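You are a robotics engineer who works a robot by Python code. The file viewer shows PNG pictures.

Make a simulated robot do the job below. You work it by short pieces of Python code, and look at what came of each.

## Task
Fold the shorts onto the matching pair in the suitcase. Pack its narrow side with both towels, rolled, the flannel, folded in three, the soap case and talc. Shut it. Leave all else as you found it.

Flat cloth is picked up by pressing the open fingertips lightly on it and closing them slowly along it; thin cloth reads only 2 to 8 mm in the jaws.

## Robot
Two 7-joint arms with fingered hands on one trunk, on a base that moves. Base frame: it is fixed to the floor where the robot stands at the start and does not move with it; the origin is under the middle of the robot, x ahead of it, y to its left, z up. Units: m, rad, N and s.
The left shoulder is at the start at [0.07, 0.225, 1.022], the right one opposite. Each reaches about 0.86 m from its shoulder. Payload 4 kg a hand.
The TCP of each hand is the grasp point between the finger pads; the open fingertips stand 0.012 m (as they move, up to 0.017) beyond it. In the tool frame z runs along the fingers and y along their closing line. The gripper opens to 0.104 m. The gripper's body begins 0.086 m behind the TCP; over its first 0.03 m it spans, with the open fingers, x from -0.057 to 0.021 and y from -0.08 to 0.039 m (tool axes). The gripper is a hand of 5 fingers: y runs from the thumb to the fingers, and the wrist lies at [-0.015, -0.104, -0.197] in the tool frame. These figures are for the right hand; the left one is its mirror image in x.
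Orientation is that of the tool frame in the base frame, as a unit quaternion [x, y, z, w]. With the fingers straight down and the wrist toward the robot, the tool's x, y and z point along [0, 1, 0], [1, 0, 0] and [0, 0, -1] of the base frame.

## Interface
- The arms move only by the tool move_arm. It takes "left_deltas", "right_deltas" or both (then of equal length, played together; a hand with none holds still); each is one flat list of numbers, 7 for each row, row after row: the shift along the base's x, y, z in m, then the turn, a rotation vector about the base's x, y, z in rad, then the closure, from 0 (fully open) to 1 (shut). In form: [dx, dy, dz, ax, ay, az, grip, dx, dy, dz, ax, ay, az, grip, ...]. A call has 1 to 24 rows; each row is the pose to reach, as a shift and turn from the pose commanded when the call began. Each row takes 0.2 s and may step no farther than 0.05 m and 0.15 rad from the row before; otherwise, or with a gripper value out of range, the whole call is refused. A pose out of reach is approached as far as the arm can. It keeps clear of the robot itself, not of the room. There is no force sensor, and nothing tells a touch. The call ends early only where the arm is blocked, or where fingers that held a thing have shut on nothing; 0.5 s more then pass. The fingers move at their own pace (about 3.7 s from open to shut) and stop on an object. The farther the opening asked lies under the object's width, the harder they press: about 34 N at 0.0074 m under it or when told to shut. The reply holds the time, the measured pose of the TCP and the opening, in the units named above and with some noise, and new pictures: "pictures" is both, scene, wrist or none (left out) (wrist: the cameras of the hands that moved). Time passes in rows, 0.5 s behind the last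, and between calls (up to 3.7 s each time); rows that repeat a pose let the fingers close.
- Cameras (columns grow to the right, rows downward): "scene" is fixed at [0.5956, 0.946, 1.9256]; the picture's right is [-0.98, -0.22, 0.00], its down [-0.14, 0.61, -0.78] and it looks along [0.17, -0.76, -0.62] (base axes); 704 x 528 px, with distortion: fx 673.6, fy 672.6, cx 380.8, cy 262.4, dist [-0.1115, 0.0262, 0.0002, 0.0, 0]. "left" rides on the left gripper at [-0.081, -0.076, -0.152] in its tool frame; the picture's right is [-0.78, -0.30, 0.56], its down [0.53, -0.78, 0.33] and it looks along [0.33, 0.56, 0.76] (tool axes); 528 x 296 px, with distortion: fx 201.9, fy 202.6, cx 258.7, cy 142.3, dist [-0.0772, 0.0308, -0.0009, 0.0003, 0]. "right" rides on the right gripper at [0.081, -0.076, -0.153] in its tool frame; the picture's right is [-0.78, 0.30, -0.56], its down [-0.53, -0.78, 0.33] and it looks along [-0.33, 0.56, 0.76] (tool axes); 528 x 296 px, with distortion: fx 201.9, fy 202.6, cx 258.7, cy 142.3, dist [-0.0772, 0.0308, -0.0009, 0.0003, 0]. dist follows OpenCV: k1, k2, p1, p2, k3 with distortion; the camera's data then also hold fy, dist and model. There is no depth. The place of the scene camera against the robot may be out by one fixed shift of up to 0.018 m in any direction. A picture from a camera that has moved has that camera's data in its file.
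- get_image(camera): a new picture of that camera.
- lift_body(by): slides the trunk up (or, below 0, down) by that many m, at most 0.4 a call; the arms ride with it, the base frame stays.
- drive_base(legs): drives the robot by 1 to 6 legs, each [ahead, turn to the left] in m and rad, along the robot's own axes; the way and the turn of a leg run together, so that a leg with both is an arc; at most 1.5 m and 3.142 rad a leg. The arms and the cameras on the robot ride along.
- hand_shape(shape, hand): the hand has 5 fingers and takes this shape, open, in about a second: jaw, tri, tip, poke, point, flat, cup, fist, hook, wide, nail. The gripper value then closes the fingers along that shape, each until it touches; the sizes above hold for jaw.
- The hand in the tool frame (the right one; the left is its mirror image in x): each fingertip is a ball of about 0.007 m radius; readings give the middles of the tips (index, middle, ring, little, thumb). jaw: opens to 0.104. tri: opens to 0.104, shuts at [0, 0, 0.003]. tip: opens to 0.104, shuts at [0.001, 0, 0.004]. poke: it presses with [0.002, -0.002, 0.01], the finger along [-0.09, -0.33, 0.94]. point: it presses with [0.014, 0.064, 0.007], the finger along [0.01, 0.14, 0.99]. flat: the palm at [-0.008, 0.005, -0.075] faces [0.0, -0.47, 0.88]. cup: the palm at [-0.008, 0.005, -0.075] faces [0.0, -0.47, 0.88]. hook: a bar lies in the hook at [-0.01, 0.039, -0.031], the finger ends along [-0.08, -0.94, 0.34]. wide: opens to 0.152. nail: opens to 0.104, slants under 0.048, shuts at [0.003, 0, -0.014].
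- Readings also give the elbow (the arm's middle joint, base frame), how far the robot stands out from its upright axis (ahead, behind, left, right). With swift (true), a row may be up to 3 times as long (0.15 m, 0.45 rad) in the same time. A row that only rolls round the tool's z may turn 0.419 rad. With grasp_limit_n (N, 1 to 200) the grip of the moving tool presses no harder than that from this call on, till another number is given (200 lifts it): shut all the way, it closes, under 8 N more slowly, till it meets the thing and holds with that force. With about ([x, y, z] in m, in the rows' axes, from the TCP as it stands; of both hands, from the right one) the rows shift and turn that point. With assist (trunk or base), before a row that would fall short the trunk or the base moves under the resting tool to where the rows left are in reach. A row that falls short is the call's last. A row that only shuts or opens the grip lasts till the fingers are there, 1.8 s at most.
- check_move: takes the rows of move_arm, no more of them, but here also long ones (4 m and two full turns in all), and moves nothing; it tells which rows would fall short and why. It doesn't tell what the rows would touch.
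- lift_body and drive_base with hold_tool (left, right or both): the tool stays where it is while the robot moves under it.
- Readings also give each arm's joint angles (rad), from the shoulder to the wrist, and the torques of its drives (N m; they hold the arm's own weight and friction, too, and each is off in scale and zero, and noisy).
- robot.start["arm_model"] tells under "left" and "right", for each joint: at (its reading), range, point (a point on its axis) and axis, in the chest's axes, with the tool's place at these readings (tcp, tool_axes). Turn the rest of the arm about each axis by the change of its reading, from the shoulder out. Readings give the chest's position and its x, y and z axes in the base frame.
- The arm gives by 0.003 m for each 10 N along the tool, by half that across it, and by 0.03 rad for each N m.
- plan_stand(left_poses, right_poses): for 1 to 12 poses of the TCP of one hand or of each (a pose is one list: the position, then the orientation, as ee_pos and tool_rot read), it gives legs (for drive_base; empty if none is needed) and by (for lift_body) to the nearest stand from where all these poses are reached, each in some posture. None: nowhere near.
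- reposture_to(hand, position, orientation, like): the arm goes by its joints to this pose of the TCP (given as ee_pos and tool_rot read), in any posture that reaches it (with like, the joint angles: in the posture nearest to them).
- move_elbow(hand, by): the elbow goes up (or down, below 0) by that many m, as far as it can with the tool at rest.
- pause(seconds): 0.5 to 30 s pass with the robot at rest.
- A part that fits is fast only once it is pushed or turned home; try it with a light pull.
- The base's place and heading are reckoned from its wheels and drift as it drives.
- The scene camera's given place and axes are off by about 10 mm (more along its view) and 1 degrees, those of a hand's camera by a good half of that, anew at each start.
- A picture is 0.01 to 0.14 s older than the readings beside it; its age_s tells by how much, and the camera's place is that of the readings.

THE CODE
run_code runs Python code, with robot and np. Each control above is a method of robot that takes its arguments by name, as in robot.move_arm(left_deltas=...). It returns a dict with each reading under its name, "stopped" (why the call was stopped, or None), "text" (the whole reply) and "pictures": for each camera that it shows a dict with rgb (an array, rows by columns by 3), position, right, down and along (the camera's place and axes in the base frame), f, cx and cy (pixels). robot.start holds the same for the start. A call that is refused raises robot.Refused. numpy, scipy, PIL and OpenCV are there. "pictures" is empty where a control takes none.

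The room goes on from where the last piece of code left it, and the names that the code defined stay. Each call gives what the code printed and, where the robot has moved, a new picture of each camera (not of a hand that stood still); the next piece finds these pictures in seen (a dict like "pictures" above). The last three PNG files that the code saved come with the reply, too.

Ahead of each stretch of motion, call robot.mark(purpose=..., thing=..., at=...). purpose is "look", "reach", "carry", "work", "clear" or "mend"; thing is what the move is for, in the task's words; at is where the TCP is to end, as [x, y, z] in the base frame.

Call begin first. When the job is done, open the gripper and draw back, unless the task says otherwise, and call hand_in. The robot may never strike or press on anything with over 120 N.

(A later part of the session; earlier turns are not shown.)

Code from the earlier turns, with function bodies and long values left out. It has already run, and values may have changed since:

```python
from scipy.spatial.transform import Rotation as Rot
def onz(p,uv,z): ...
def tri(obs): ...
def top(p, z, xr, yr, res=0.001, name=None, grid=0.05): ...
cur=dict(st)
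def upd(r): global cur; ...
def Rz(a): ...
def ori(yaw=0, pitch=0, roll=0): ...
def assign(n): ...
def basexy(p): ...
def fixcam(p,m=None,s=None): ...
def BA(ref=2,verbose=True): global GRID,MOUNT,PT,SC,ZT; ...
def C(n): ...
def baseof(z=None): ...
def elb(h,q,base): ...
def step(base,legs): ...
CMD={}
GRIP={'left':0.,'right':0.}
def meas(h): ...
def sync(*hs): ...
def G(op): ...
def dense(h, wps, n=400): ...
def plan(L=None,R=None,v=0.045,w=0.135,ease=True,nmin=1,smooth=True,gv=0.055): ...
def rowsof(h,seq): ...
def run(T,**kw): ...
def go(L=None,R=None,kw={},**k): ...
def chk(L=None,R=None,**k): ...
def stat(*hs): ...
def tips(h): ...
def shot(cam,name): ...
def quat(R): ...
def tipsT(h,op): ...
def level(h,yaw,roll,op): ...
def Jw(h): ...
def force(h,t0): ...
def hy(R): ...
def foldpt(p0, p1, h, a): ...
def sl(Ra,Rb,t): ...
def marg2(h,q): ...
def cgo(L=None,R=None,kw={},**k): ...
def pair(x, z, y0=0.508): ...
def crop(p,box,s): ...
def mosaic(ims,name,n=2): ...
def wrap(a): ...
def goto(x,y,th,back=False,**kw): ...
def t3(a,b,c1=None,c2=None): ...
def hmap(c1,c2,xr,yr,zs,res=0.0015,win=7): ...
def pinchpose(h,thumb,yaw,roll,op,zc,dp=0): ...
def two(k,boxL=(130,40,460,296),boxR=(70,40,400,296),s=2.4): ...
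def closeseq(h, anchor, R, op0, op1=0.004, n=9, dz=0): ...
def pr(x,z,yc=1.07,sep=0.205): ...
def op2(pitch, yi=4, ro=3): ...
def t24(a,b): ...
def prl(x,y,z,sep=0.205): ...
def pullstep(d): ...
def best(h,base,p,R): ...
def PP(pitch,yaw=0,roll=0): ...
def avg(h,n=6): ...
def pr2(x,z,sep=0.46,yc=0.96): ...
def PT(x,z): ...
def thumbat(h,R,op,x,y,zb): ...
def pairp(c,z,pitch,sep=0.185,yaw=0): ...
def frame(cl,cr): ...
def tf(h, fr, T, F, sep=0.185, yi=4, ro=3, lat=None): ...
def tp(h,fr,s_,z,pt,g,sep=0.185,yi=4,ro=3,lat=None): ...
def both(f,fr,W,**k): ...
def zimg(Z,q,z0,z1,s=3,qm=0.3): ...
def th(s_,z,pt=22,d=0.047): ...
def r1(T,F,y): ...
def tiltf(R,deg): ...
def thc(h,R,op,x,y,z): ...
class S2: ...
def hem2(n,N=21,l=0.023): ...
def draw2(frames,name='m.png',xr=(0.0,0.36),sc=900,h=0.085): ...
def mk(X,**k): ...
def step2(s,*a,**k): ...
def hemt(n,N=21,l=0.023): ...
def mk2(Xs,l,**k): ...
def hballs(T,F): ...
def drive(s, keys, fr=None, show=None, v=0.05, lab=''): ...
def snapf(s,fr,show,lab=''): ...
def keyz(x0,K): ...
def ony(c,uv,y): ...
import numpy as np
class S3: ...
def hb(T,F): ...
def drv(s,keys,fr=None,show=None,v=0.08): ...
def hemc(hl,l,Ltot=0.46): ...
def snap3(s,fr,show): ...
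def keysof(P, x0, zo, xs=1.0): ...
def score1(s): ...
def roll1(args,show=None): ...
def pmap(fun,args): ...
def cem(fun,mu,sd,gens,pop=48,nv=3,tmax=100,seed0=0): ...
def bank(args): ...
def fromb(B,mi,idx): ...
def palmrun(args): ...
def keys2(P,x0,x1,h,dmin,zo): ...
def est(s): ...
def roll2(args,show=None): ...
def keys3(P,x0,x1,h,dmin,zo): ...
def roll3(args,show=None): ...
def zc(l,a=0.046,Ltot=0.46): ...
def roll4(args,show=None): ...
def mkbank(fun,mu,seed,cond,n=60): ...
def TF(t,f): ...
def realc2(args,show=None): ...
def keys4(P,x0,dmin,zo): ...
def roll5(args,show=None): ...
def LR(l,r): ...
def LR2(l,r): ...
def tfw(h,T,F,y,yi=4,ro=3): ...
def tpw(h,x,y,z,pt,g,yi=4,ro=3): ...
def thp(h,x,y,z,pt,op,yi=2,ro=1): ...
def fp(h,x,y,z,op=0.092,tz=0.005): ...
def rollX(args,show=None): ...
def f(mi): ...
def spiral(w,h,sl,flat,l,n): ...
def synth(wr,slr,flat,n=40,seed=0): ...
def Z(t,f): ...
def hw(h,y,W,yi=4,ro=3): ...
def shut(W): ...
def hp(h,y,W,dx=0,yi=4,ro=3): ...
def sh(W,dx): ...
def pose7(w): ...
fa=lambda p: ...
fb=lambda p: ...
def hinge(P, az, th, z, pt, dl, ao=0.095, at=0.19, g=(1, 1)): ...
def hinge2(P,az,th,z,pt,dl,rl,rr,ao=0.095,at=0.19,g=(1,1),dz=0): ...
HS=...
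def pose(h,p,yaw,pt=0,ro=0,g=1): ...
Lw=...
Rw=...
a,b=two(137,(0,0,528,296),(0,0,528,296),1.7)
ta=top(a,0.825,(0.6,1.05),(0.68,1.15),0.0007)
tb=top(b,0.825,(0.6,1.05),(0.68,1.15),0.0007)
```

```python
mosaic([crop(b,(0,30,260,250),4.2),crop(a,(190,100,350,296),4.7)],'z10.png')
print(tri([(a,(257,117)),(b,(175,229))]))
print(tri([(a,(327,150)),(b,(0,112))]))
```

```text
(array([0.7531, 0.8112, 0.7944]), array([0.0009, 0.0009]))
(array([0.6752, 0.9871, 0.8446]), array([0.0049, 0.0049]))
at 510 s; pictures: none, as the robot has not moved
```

View /workdir/runs/start0/z10.png

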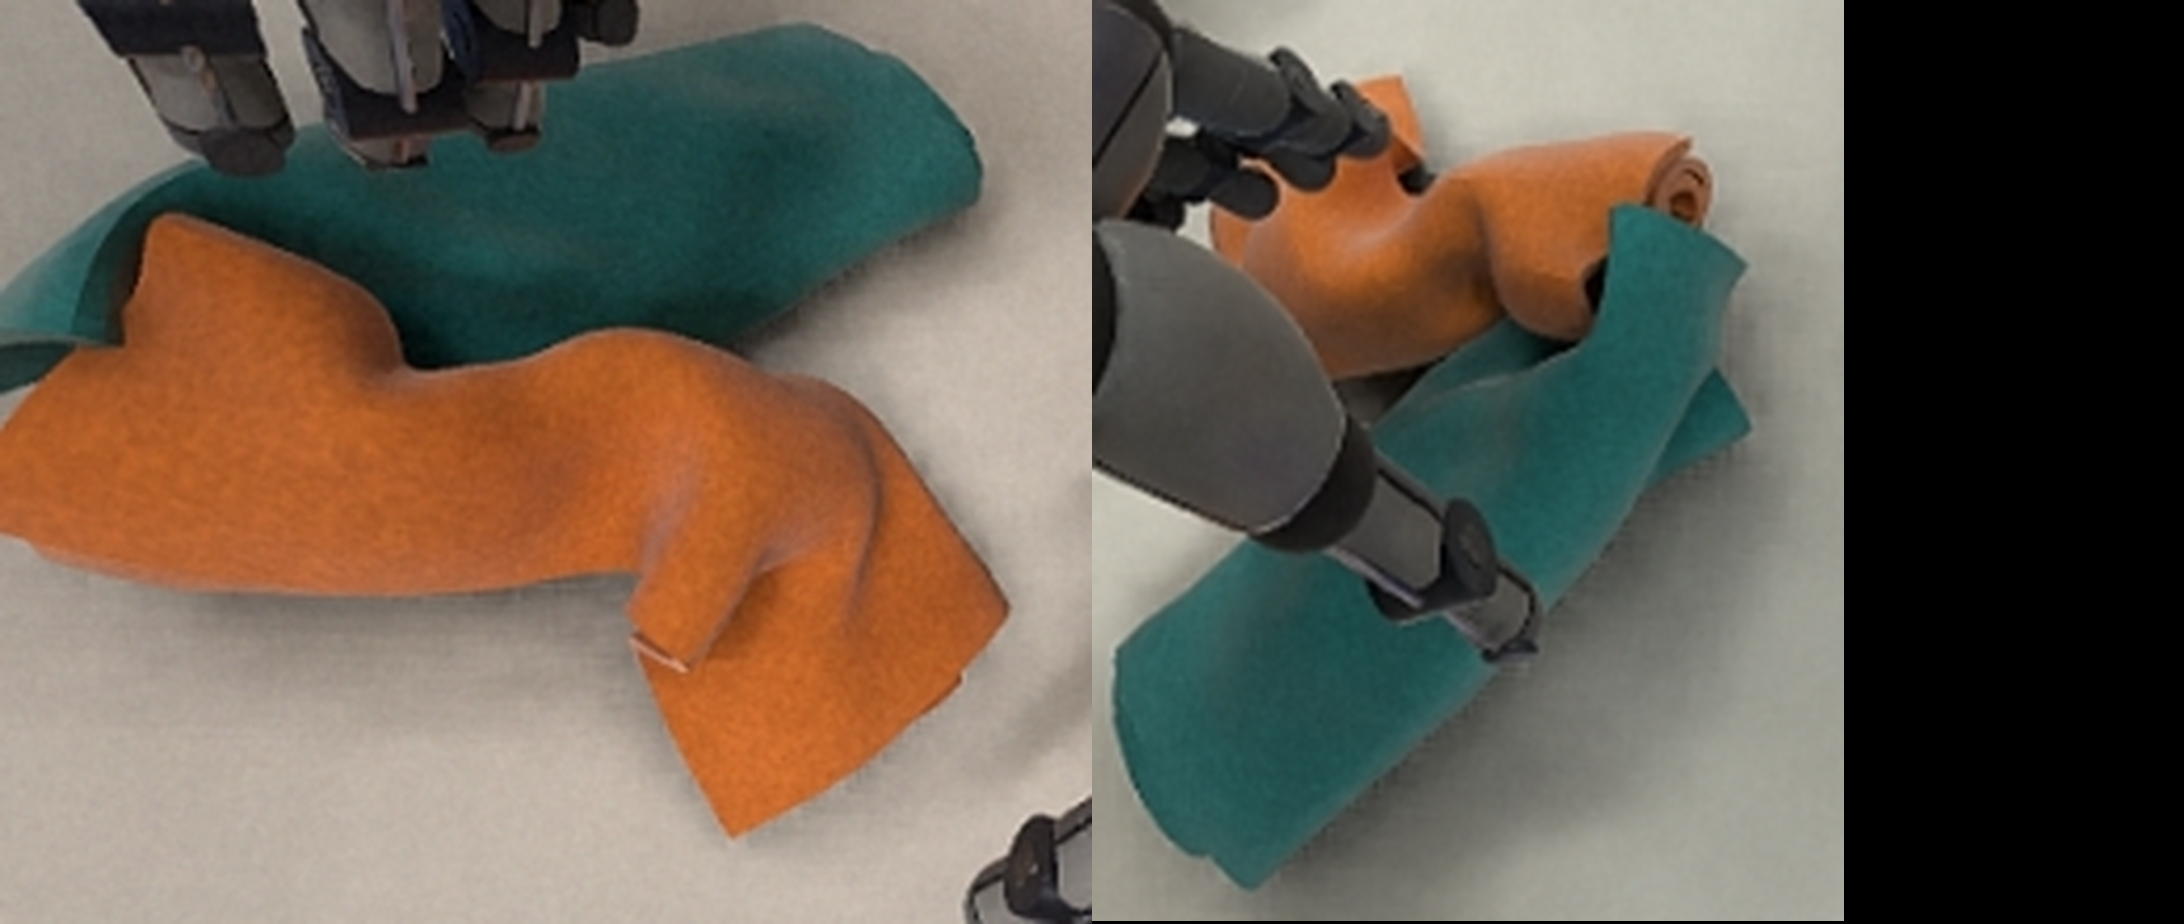

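```python
robot.mark(purpose='mend',thing='orange towel',at=[0.815,0.842,0.815])
Rw=[pose('right',(0.816,0.838,0.87),13,0,2,G(0.099)),pose('right',(0.816,0.842,0.8140),12,0,2,G(0.099))]
Lw=[pose('left',(0.735,1.05,0.95),-93.7,0,2,G(0.10)),pose('left',(0.735,1.065,0.95),-93.7,0,2,G(0.10))]
print(cgo(L=Lw,R=Rw,v=0.03))
print(tips('right').round(4))
print(cgo(R=[pose('right',(0.818,0.842,0.8145),12,0,2,G(0.06)),pose('right',(0.818,0.842,0.824),12,0,2,G(0.03)),pose('right',(0.818,0.842,0.828),12,0,2,1)],gv=0.05,kw=dict(grasp_limit_n=10)))
stat('right');a,b=two(138,(0,0,528,296),(0,0,528,296),1.7)
```

```text
True
[[0.8692 0.8598 0.81  ]
 [0.8734 0.8426 0.8096]
 [0.8748 0.8255 0.8136]
 [0.875  0.8114 0.8291]
 [0.7597 0.8296 0.8127]]
True
right pos [0.8178 0.8421 0.8274] err [-0.2  0.1 -0.6] rot [-0.001  0.005  0.002] open 0.0266 q [0.977, 0.548, -1.571, 1.499, 0.496, -0.812, 1.082] tq [13.91, 0.66, 4.65, 4.18, -0.6, 0.51, -0.05] elb [0.543, 0.57, 1.135]
t 517.5 chest [0.2566, 0.9689, 1.2983]
at 518 s; pictures: scene, right, left, m.png
```

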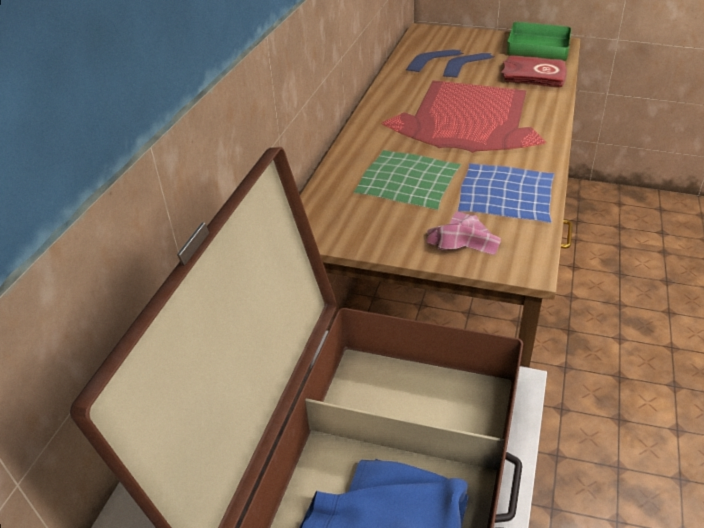

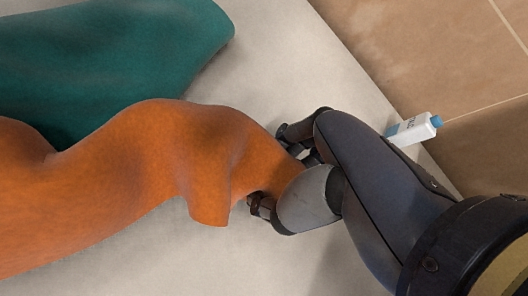

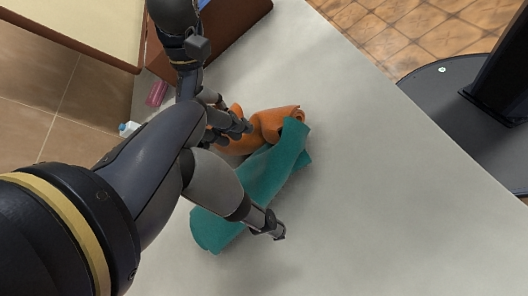

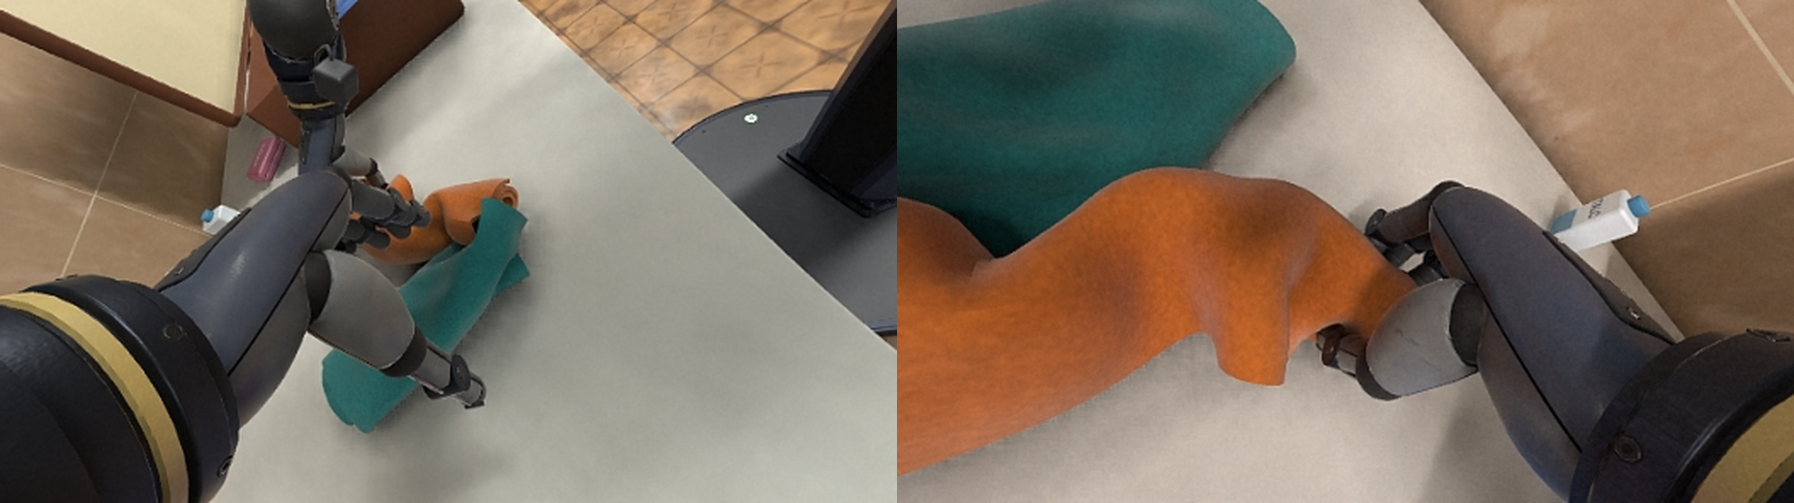

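```python
Rw=[pose('right',(0.862,0.850,0.84),38,0,0,1),pose('right',(0.897,0.885,0.84),66,0,-3,1),pose('right',(0.908,0.935,0.826),88,0,-5,1)]
print(cgo(R=Rw,v=0.025,w=0.12))
stat('right');a,b=two(139,(0,0,528,296),(0,0,528,296),1.7)
ta=top(a,0.825,(0.6,1.05),(0.8,1.15),0.0006);tb=top(b,0.825,(0.6,1.05),(0.8,1.15),0.0006)
mosaic([ta,tb],'m2.png')
```

```text
NOT RUN 13 right hand would fall short: row 12, 13 (row 12: the arm is stretched; short by 0.009 m and 0.052 rad; the last pose is in reach with the trunk moved by -0.05 m; with assist the robot looks for a place from which the rows are in reach)
right fingertips at the last pose, as now bent (base frame): [[0.902, 0.957, 0.821], [0.919, 0.957, 0.823], [0.936, 0.953, 0.827], [0.95, 0.953, 0.841], [0.906, 0.922, 0.823]]
False
right pos [0.8178 0.8421 0.8274] err [-0.2  0.1 -0.6] rot [-0.001  0.005  0.002] open 0.0266 q [0.977, 0.548, -1.571, 1.499, 0.496, -0.812, 1.082] tq [13.91, 0.66, 4.65, 4.18, -0.6, 0.51, -0.05] elb [0.543, 0.57, 1.135]
t 517.5 chest [0.2566, 0.9689, 1.2983]
at 518 s; pictures: scene, m.png, m2.png
```

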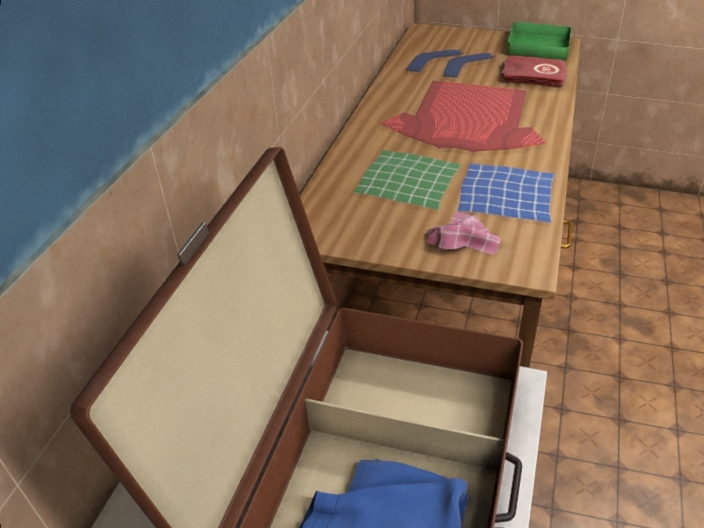

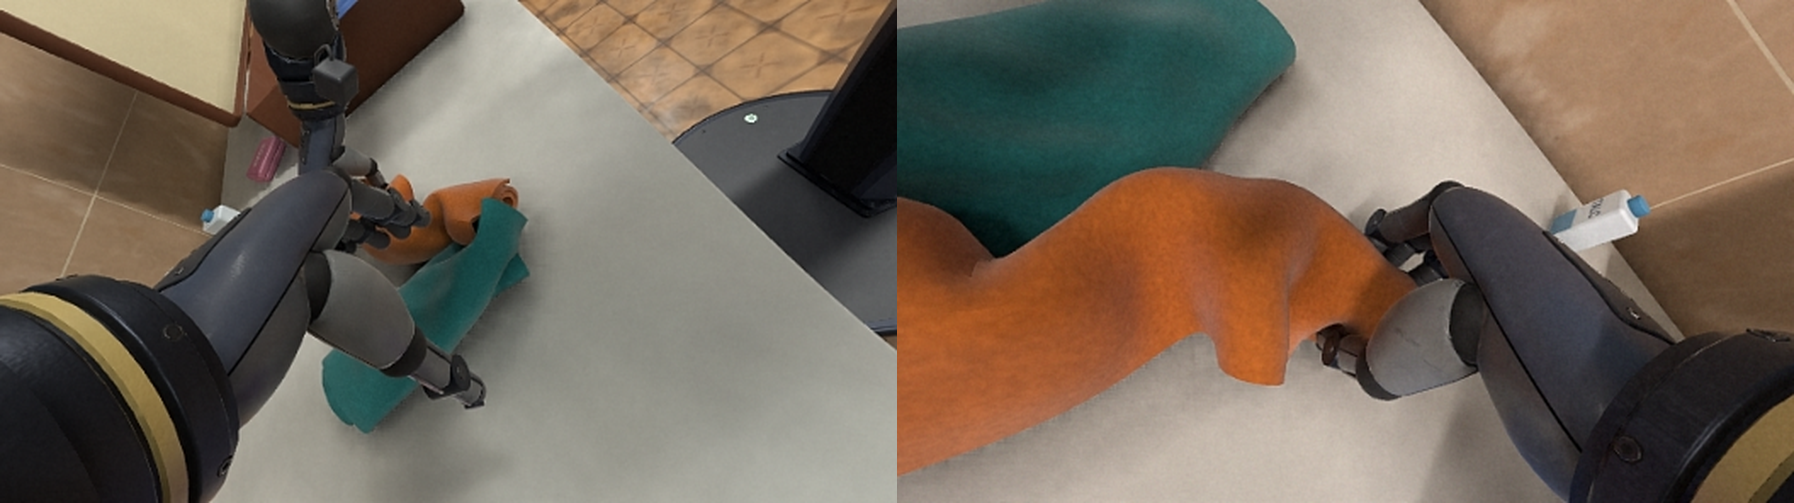

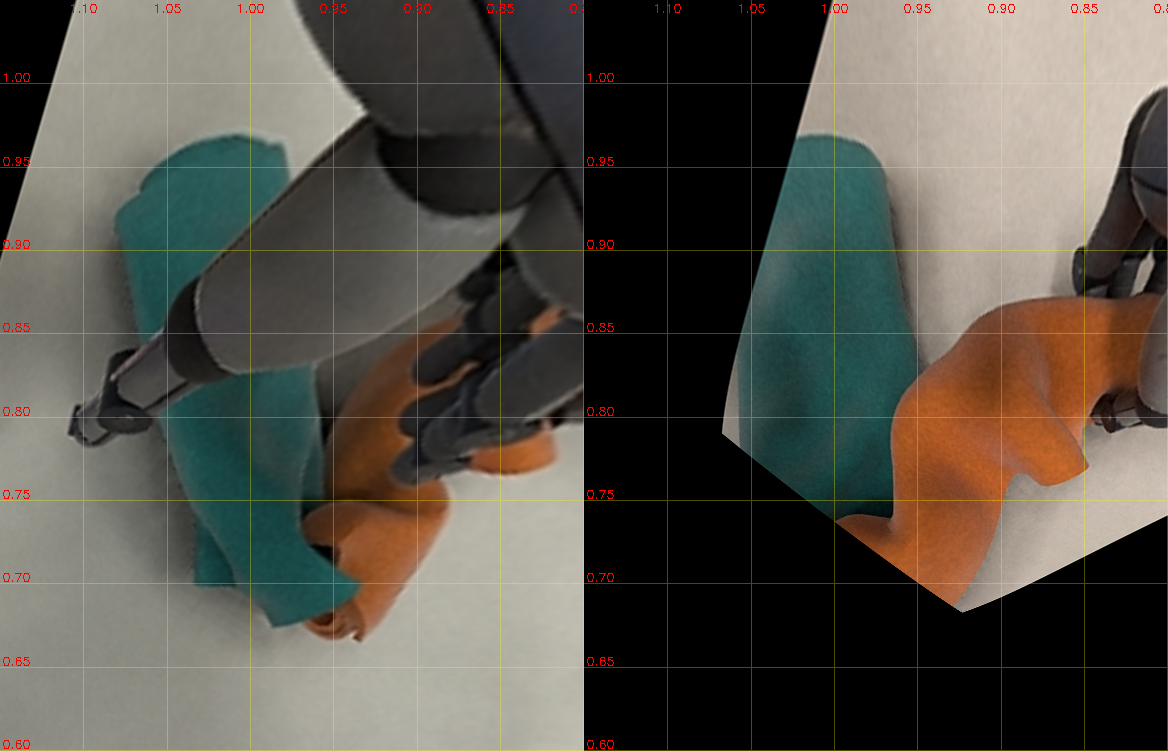

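```python
r=upd(robot.lift_body(by=-0.09,hold_tool='both'));print(r['stopped']);sync();stat()
print(cgo(R=Rw,v=0.025,w=0.12))
stat('right');a,b=two(139,(0,0,528,296),(0,0,528,296),1.7)
ta=top(a,0.825,(0.6,1.05),(0.8,1.15),0.0006);tb=top(b,0.825,(0.6,1.05),(0.8,1.15),0.0006)
mosaic([ta,tb],'m2.png')
```

```text
None
left pos [0.7351 1.0648 0.9516] err [0. 0. 0.] rot [0. 0. 0.] open 0.097 q [1.414, 0.881, -1.557, 1.806, 1.916, -1.016, -0.784] tq [15.27, -0.75, 8.0, 1.7, 0.72, 0.65, 0.15] elb [0.579, 1.416, 1.176]
right pos [0.818  0.8421 0.8287] err [0. 0. 0.] rot [0. 0. 0.] open 0.0264 q [1.121, 0.627, -1.545, 1.703, 0.627, -0.97, 1.063] tq [13.72, 0.14, 4.76, 3.61, -0.76, 0.64, -0.11] elb [0.551, 0.546, 1.09]
t 519.4 chest [0.2566, 0.9689, 1.2106]
True
right pos [0.9076 0.9354 0.8251] err [-0.4  0.4 -0.9] rot [-0.     0.005  0.001] open 0.0258 q [1.203, 0.052, -1.356, 0.55, 1.836, -1.059, -1.363] tq [18.04, -3.15, 2.96, 3.33, 0.76, 0.15, -0.07] elb [0.621, 0.722, 1.096]
t 522.4 chest [0.2566, 0.9691, 1.2107]
at 522 s; pictures: scene, right, m.png, m2.png
```

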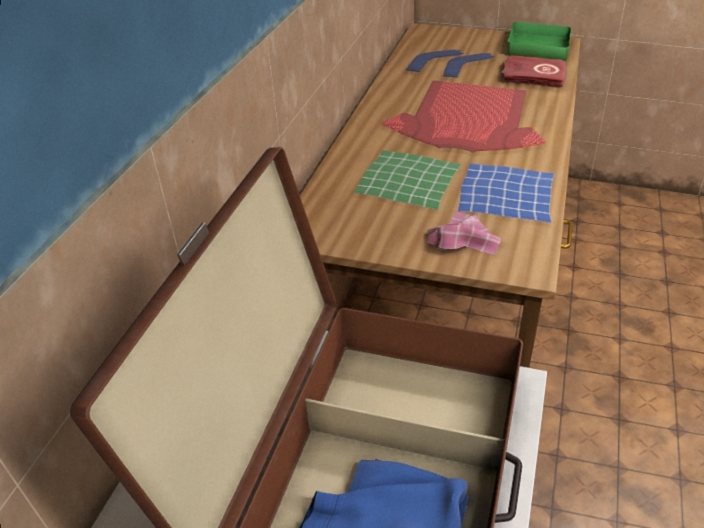

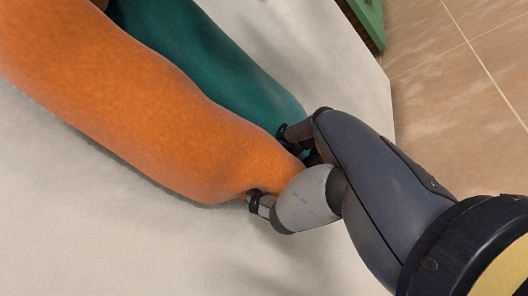

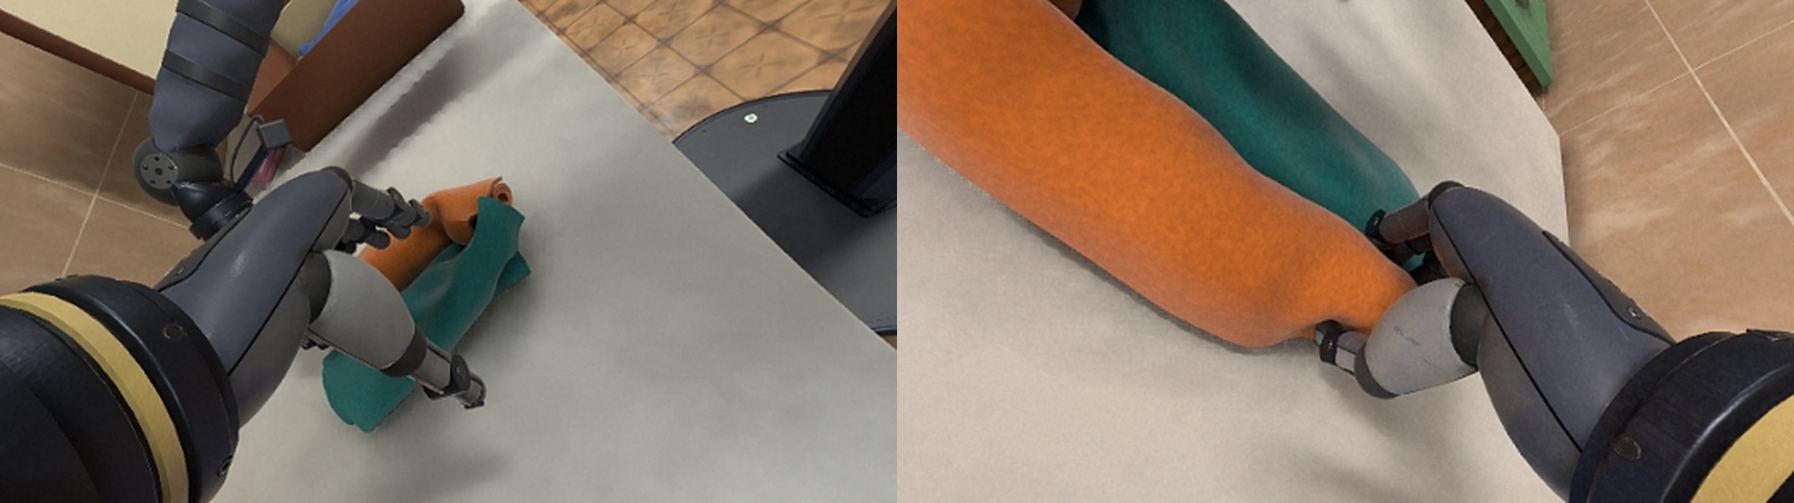

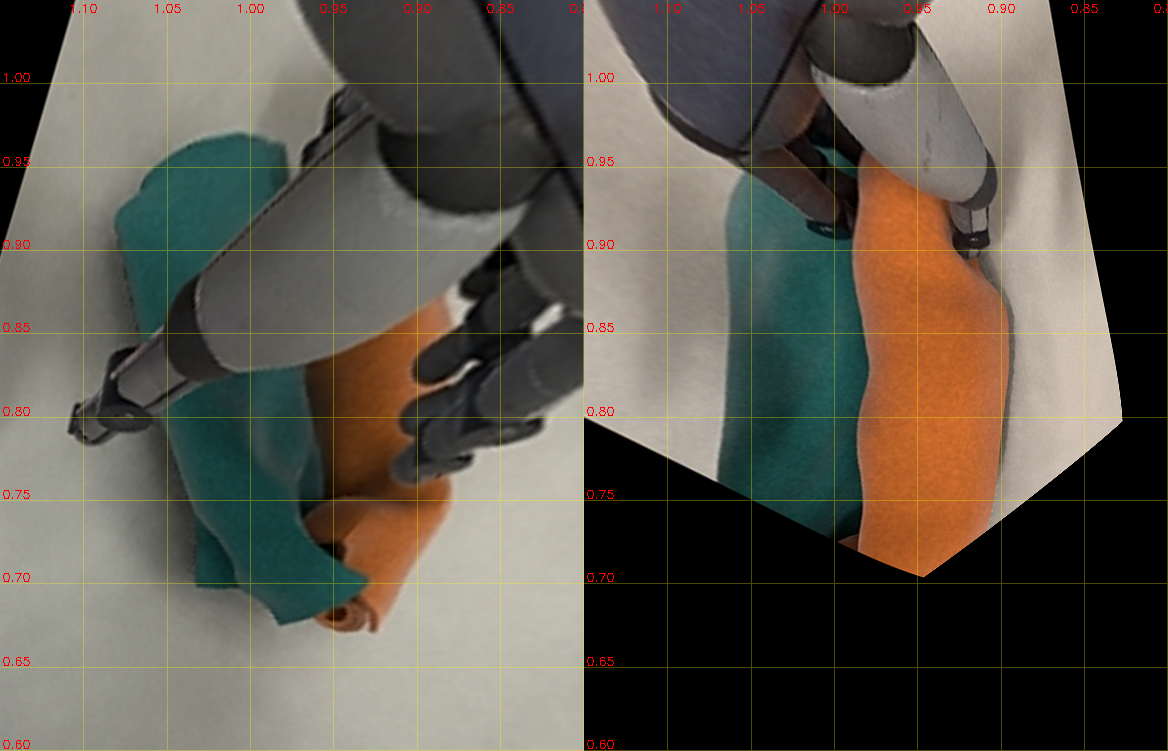

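```python
robot.mark(purpose='reach',thing='both towels',at=[0.885,0.981,0.895])
Rw=[pose('right',(0.906,0.930,0.828),88,3,-5,G(0.07)),pose('right',(0.903,0.932,0.88),89,3,-5,G(0.085)),pose('right',(0.885,0.979,0.90),92,0,-5,G(0.10))]
l0=(*CMD['left'],GRIP['left'])
Lw=[l0,pose('left',(0.73,1.04,0.93),-91,0,1,G(0.10)),pose('left',(0.724,0.970,0.90),-88,0,0,G(0.10))]
print(cgo(L=Lw,R=Rw,v=0.03,smooth=False))
for h in('left','right'):
    r=upd(robot.hand_shape(shape='wide',hand=h));print(r['stopped'],cur[h+'_opening'],cur[h+'_fingertips'])
GRIP['left']=GRIP['right']=0.0
stat();a,b=two(140,(0,0,528,296),(0,0,528,296),1.7)
ta=top(a,0.815,(0.6,1.05),(0.8,1.15),0.0006);tb=top(b,0.815,(0.6,1.05),(0.8,1.15),0.0006)
mosaic([ta,tb],'m2.png')
```

```text
True
None 0.1261 [[-0.0062, 0.0819, -0.0142], [0.0116, 0.0814, -0.0102], [0.0279, 0.0819, -0.0152], [0.045, 0.0737, -0.0335], [-0.0022, -0.0827, -0.0155]]
None 0.1486 [[0.0059, 0.0829, -0.0122], [-0.0111, 0.0808, -0.0113], [-0.0269, 0.0823, -0.0156], [-0.0458, 0.0757, -0.0362], [0.0001, -0.0837, -0.0143]]
left pos [0.7233 0.9703 0.8987] err [-0.7  0.3 -1.3] rot [ 0.006  0.004 -0.001] open 0.1514 q [1.368, 0.66, -1.66, 1.817, 1.602, -0.799, -0.401] tq [17.12, -0.69, 8.31, 1.94, 0.51, 0.73, 0.2] elb [0.62, 1.357, 1.152]
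right pos [0.8841 0.9793 0.8988] err [-0.9  0.3 -1.2] rot [-0.004 -0.003  0.001] open 0.1486 q [1.307, 0.113, -1.407, 0.85, 1.813, -1.086, -1.127] tq [17.82, -2.01, 4.0, 3.26, 0.87, 0.5, -0.03] elb [0.629, 0.701, 1.126]
t 528.5 chest [0.2565, 0.9689, 1.2082]
at 529 s; pictures: scene, right, left, m.png, m2.png
```

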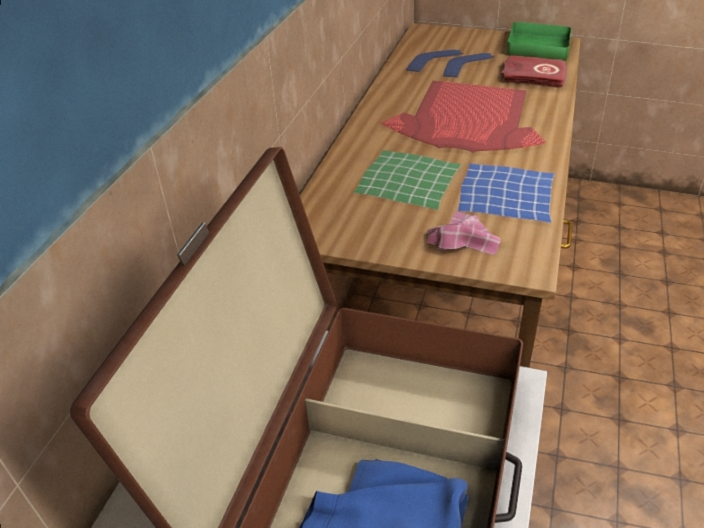

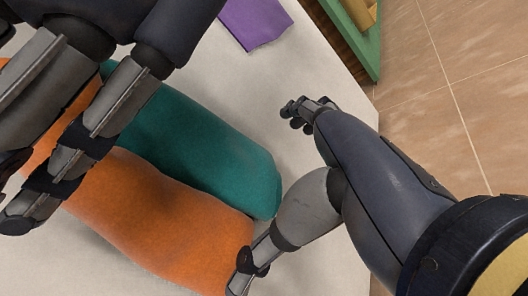

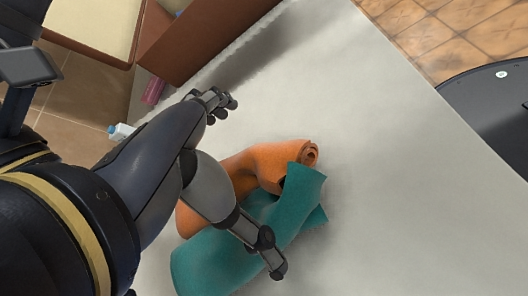

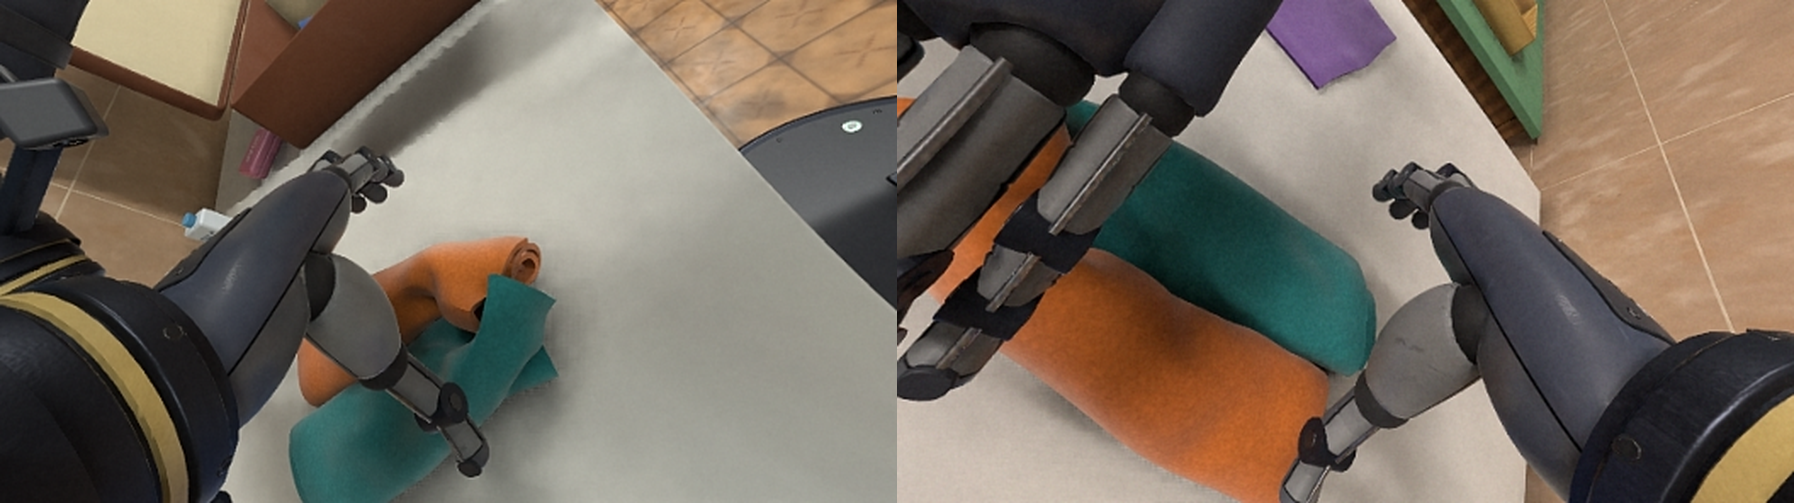

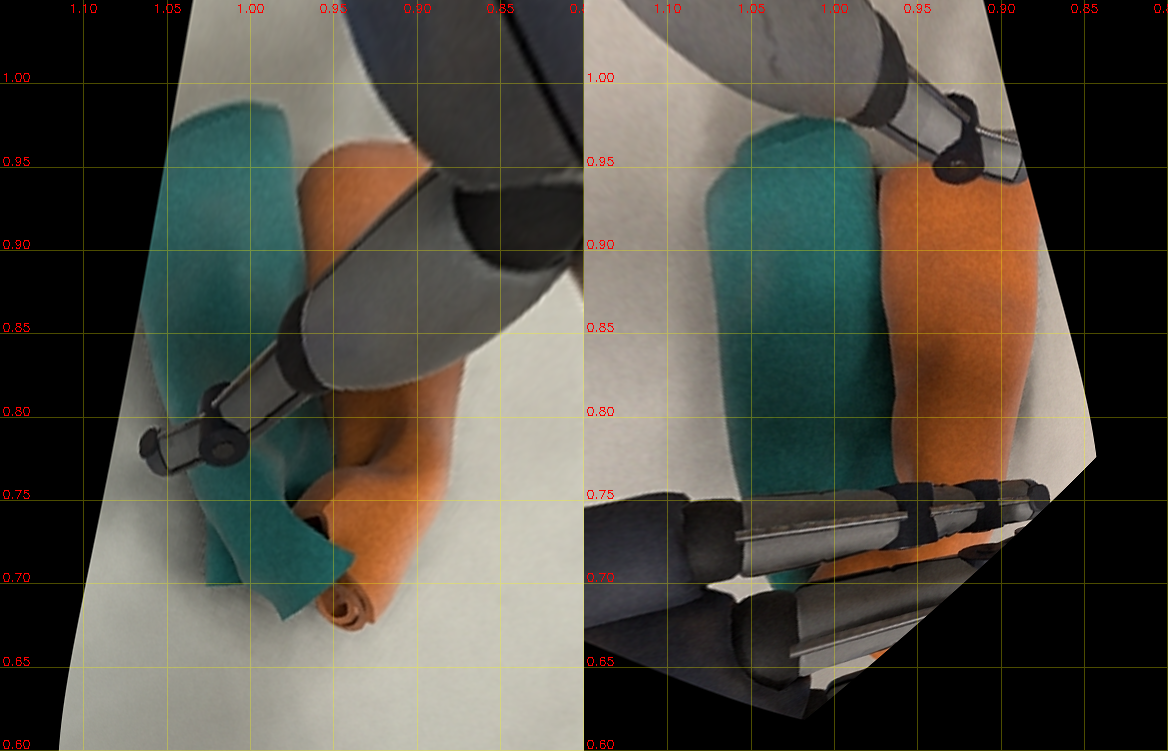

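```python
def wide(h,x,T,F,yaw,ro=0):
    # thumb and finger tip (y,z) for the fully open wide hand, yaw near +-90
    pt=np.degrees(np.arctan2(F[1]-T[1],abs(F[0]-T[0])))-0.8
    p,R,g=pose(h,(0,0,0),yaw,pt,ro,0.0);t=R@np.array([0,-0.083,-0.0148])
    return np.array([x,T[0]-t[1],T[1]-t[2]]),R,0.0
Rw=[wide('right',0.883,(0.868,0.835),(1.03,0.875),90,-4),wide('right',0.883,(0.868,0.812),(1.03,0.856),90,-4),wide('right',0.883,(0.903,0.812),(1.066,0.845),90,-3),wide('right',0.883,(0.908,0.812),(1.075,0.8125),90,-2)]
Lw=[wide('left',0.724,(1.051,z),(0.885,z+0.001),-90,0) for z in(0.865,0.84,0.825,0.812)]
print([w[0].round(3) for w in Rw],Lw[-1][0].round(3))
print(cgo(L=Lw,R=Rw,v=0.02,smooth=False))
stat();print(tips('left').round(3),tips('right').round(3));a,b=two(141,(0,0,528,296),(0,0,528,296),1.7)
```

```text
[array([0.883, 0.952, 0.839]), array([0.883, 0.952, 0.818]), array([0.883, 0.987, 0.813]), array([0.883, 0.991, 0.796])] [0.724 0.968 0.797]
True
left pos [0.7229 0.9679 0.7961] err [-1.1 -0.2 -0.4] rot [ 0.002 -0.     0.004] open 0.1514 q [1.194, 0.583, -1.723, 1.639, 1.56, -0.67, -0.571] tq [16.49, -0.67, 7.19, 2.4, 0.5, 0.62, 0.23] elb [0.616, 1.336, 1.1]
right pos [0.8824 0.9909 0.7986] err [-0.6  0.1  2.3] rot [ 0.003 -0.001 -0.004] open 0.152 q [1.175, -0.096, -1.382, 0.422, 1.841, -1.051, -1.367] tq [14.67, -2.85, 1.82, 3.34, 0.22, 0.26, -0.1] elb [0.617, 0.771, 1.085]
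t 530.9 chest [0.2555, 0.9683, 1.2078]
[[0.717 0.885 0.809]
 [0.734 0.885 0.808]
 [0.751 0.884 0.812]
 [0.768 0.892 0.831]
 [0.723 1.052 0.812]] [[0.876 1.075 0.812]
 [0.893 1.075 0.813]
 [0.91  1.074 0.816]
 [0.928 1.069 0.838]
 [0.882 0.907 0.814]]
at 531 s; pictures: scene, right, left, m.png
```

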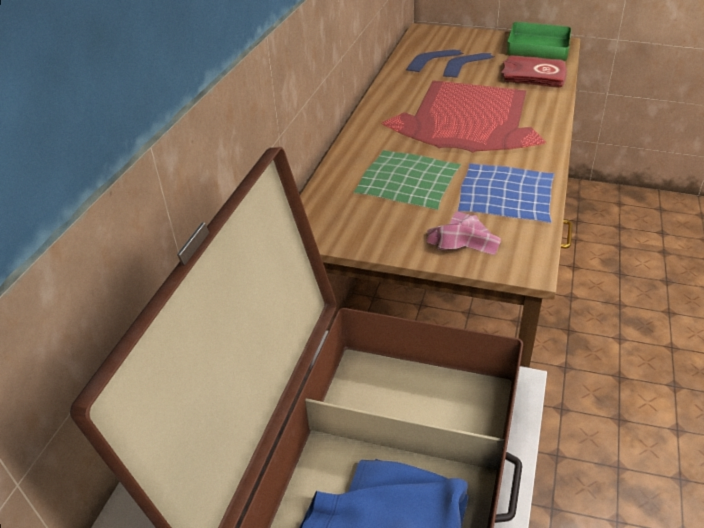

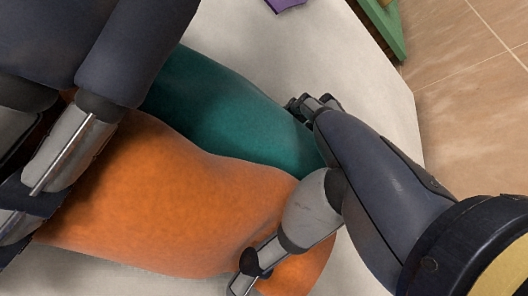

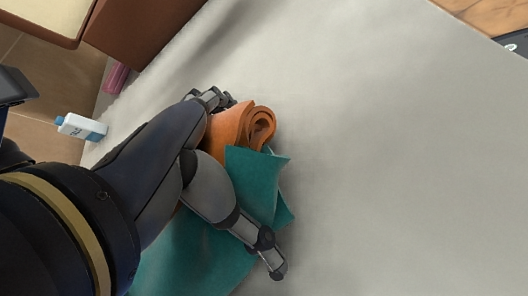

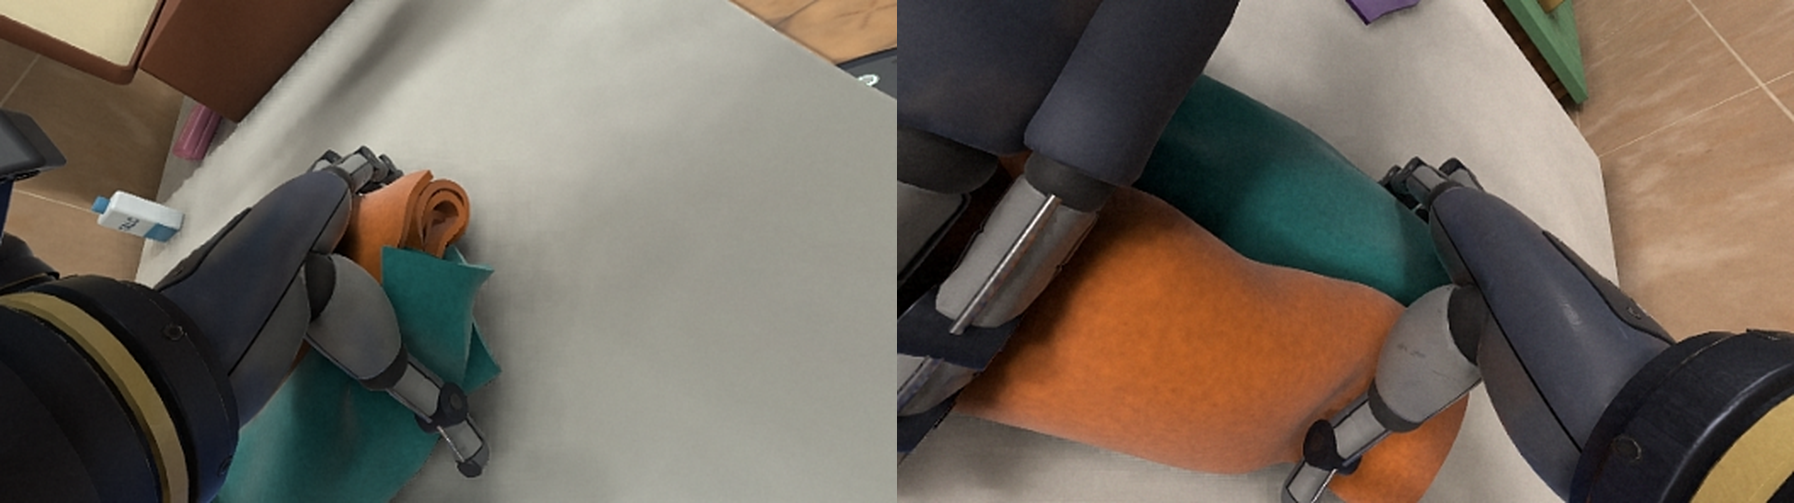

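```python
GW=lambda op:float(np.clip(1-op/0.152,0,1))
robot.mark(purpose='carry',thing='both towels',at=[0.883,0.982,0.836])
seq=[(0.128,0.8105),(0.104,0.818),(0.07,0.826),(0.045,0.833),(0.0,0.835)]
Lw=[pose('left',(0.724,0.968,z),-89,0,0,GW(op)) for op,z in seq]
Rw=[pose('right',(0.883,y,z),90,0,-2,GW(op)) for (op,z),y in zip(seq,(0.989,0.987,0.984,0.981,0.98))]
print(cgo(L=Lw,R=Rw,gv=0.05,smooth=False,kw=dict(grasp_limit_n=16)))
stat();print(tips('left').round(3),tips('right').round(3));a,b=two(142,(0,0,528,296),(0,0,528,296),1.7)
```

```text
True
left pos [0.724  0.9678 0.8332] err [ 0.  -0.2 -1.8] rot [ 0.004 -0.002  0.003] open 0.0227 q [1.248, 0.616, -1.695, 1.716, 1.553, -0.714, -0.494] tq [16.4, -0.59, 7.65, 2.85, 0.77, 0.61, 0.25] elb [0.617, 1.346, 1.117]
right pos [0.8823 0.9804 0.8336] err [-0.7  0.4 -1.4] rot [-0.004 -0.001  0.004] open 0.0342 q [1.225, 0.021, -1.431, 0.637, 1.862, -1.056, -1.246] tq [18.35, -2.13, 3.2, 3.05, 0.69, 0.64, 0.02] elb [0.623, 0.732, 1.099]
t 563.3 chest [0.2566, 0.9689, 1.2083]
[[0.719 0.951 0.829]
 [0.735 0.95  0.829]
 [0.752 0.952 0.832]
 [0.767 0.949 0.845]
 [0.725 0.989 0.83 ]] [[0.877 1.007 0.829]
 [0.893 1.007 0.829]
 [0.911 1.005 0.834]
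 [0.923 1.005 0.847]
 [0.884 0.958 0.831]]
at 564 s; pictures: scene, right, left, m.png
```

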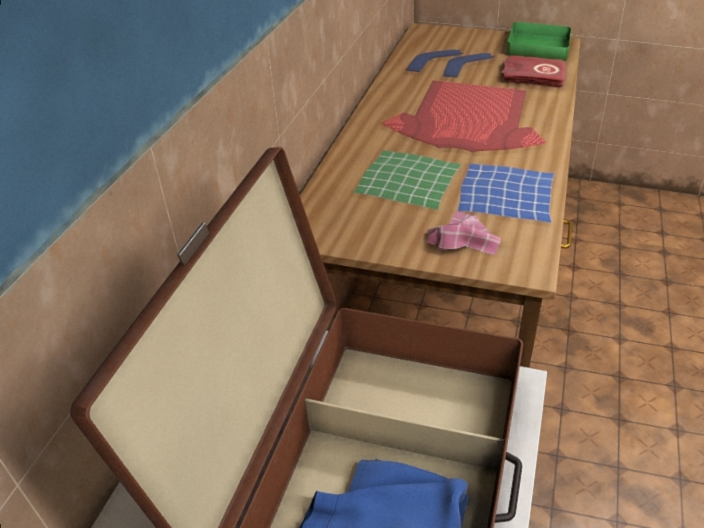

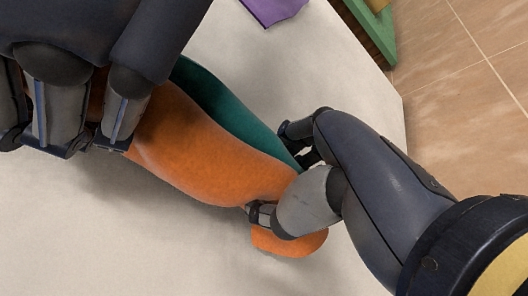

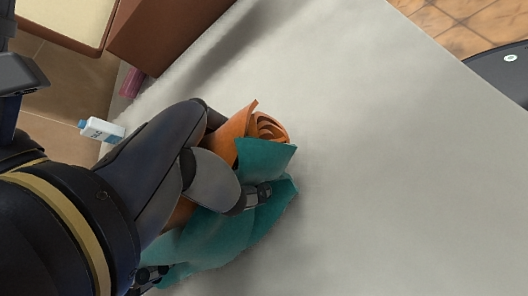

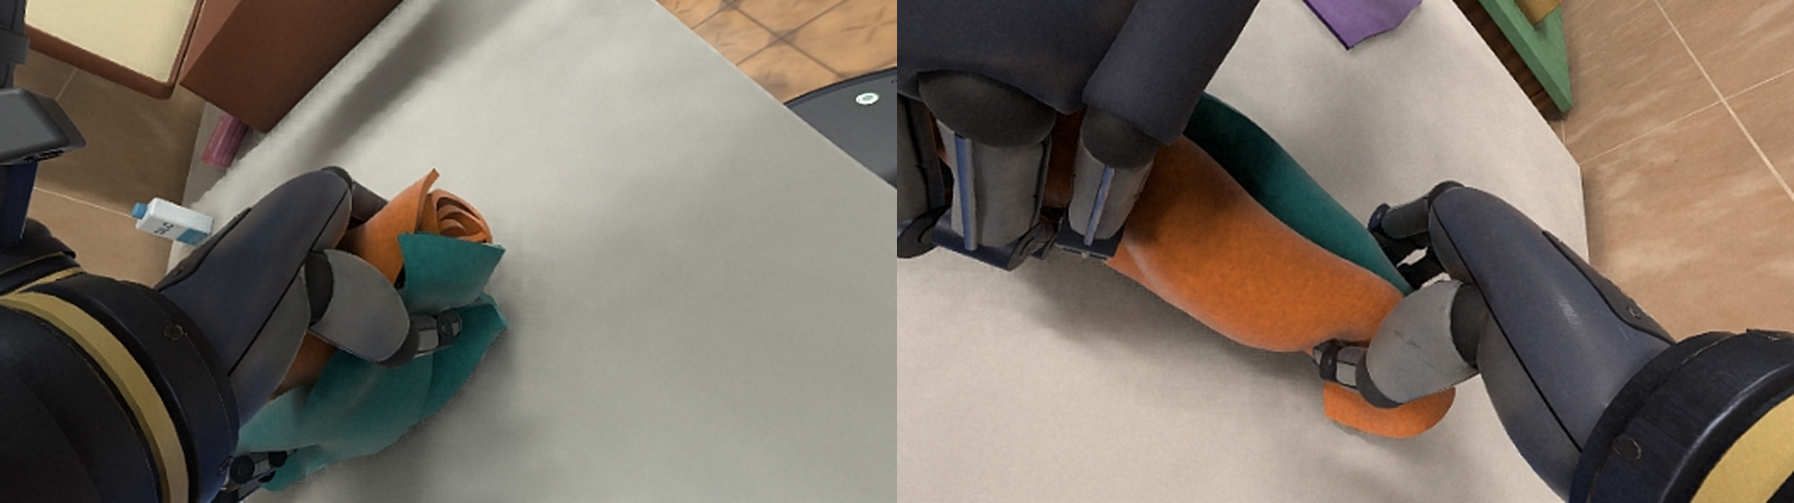

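```python
print(onz(a,[(298,193),(280,220),(255,245),(225,268),(190,282)],0.808))
mosaic([crop(a,(130,80,330,296),4.2),crop(b,(100,40,350,280),3.8)],'z11.png')
```

```text
[[0.7006 0.9983 0.808 ]
 [0.7283 1.0137 0.808 ]
 [0.7642 1.0255 0.808 ]
 [0.8097 1.035  0.808 ]
 [0.8687 1.0354 0.808 ]]
at 564 s; pictures: z11.png
```

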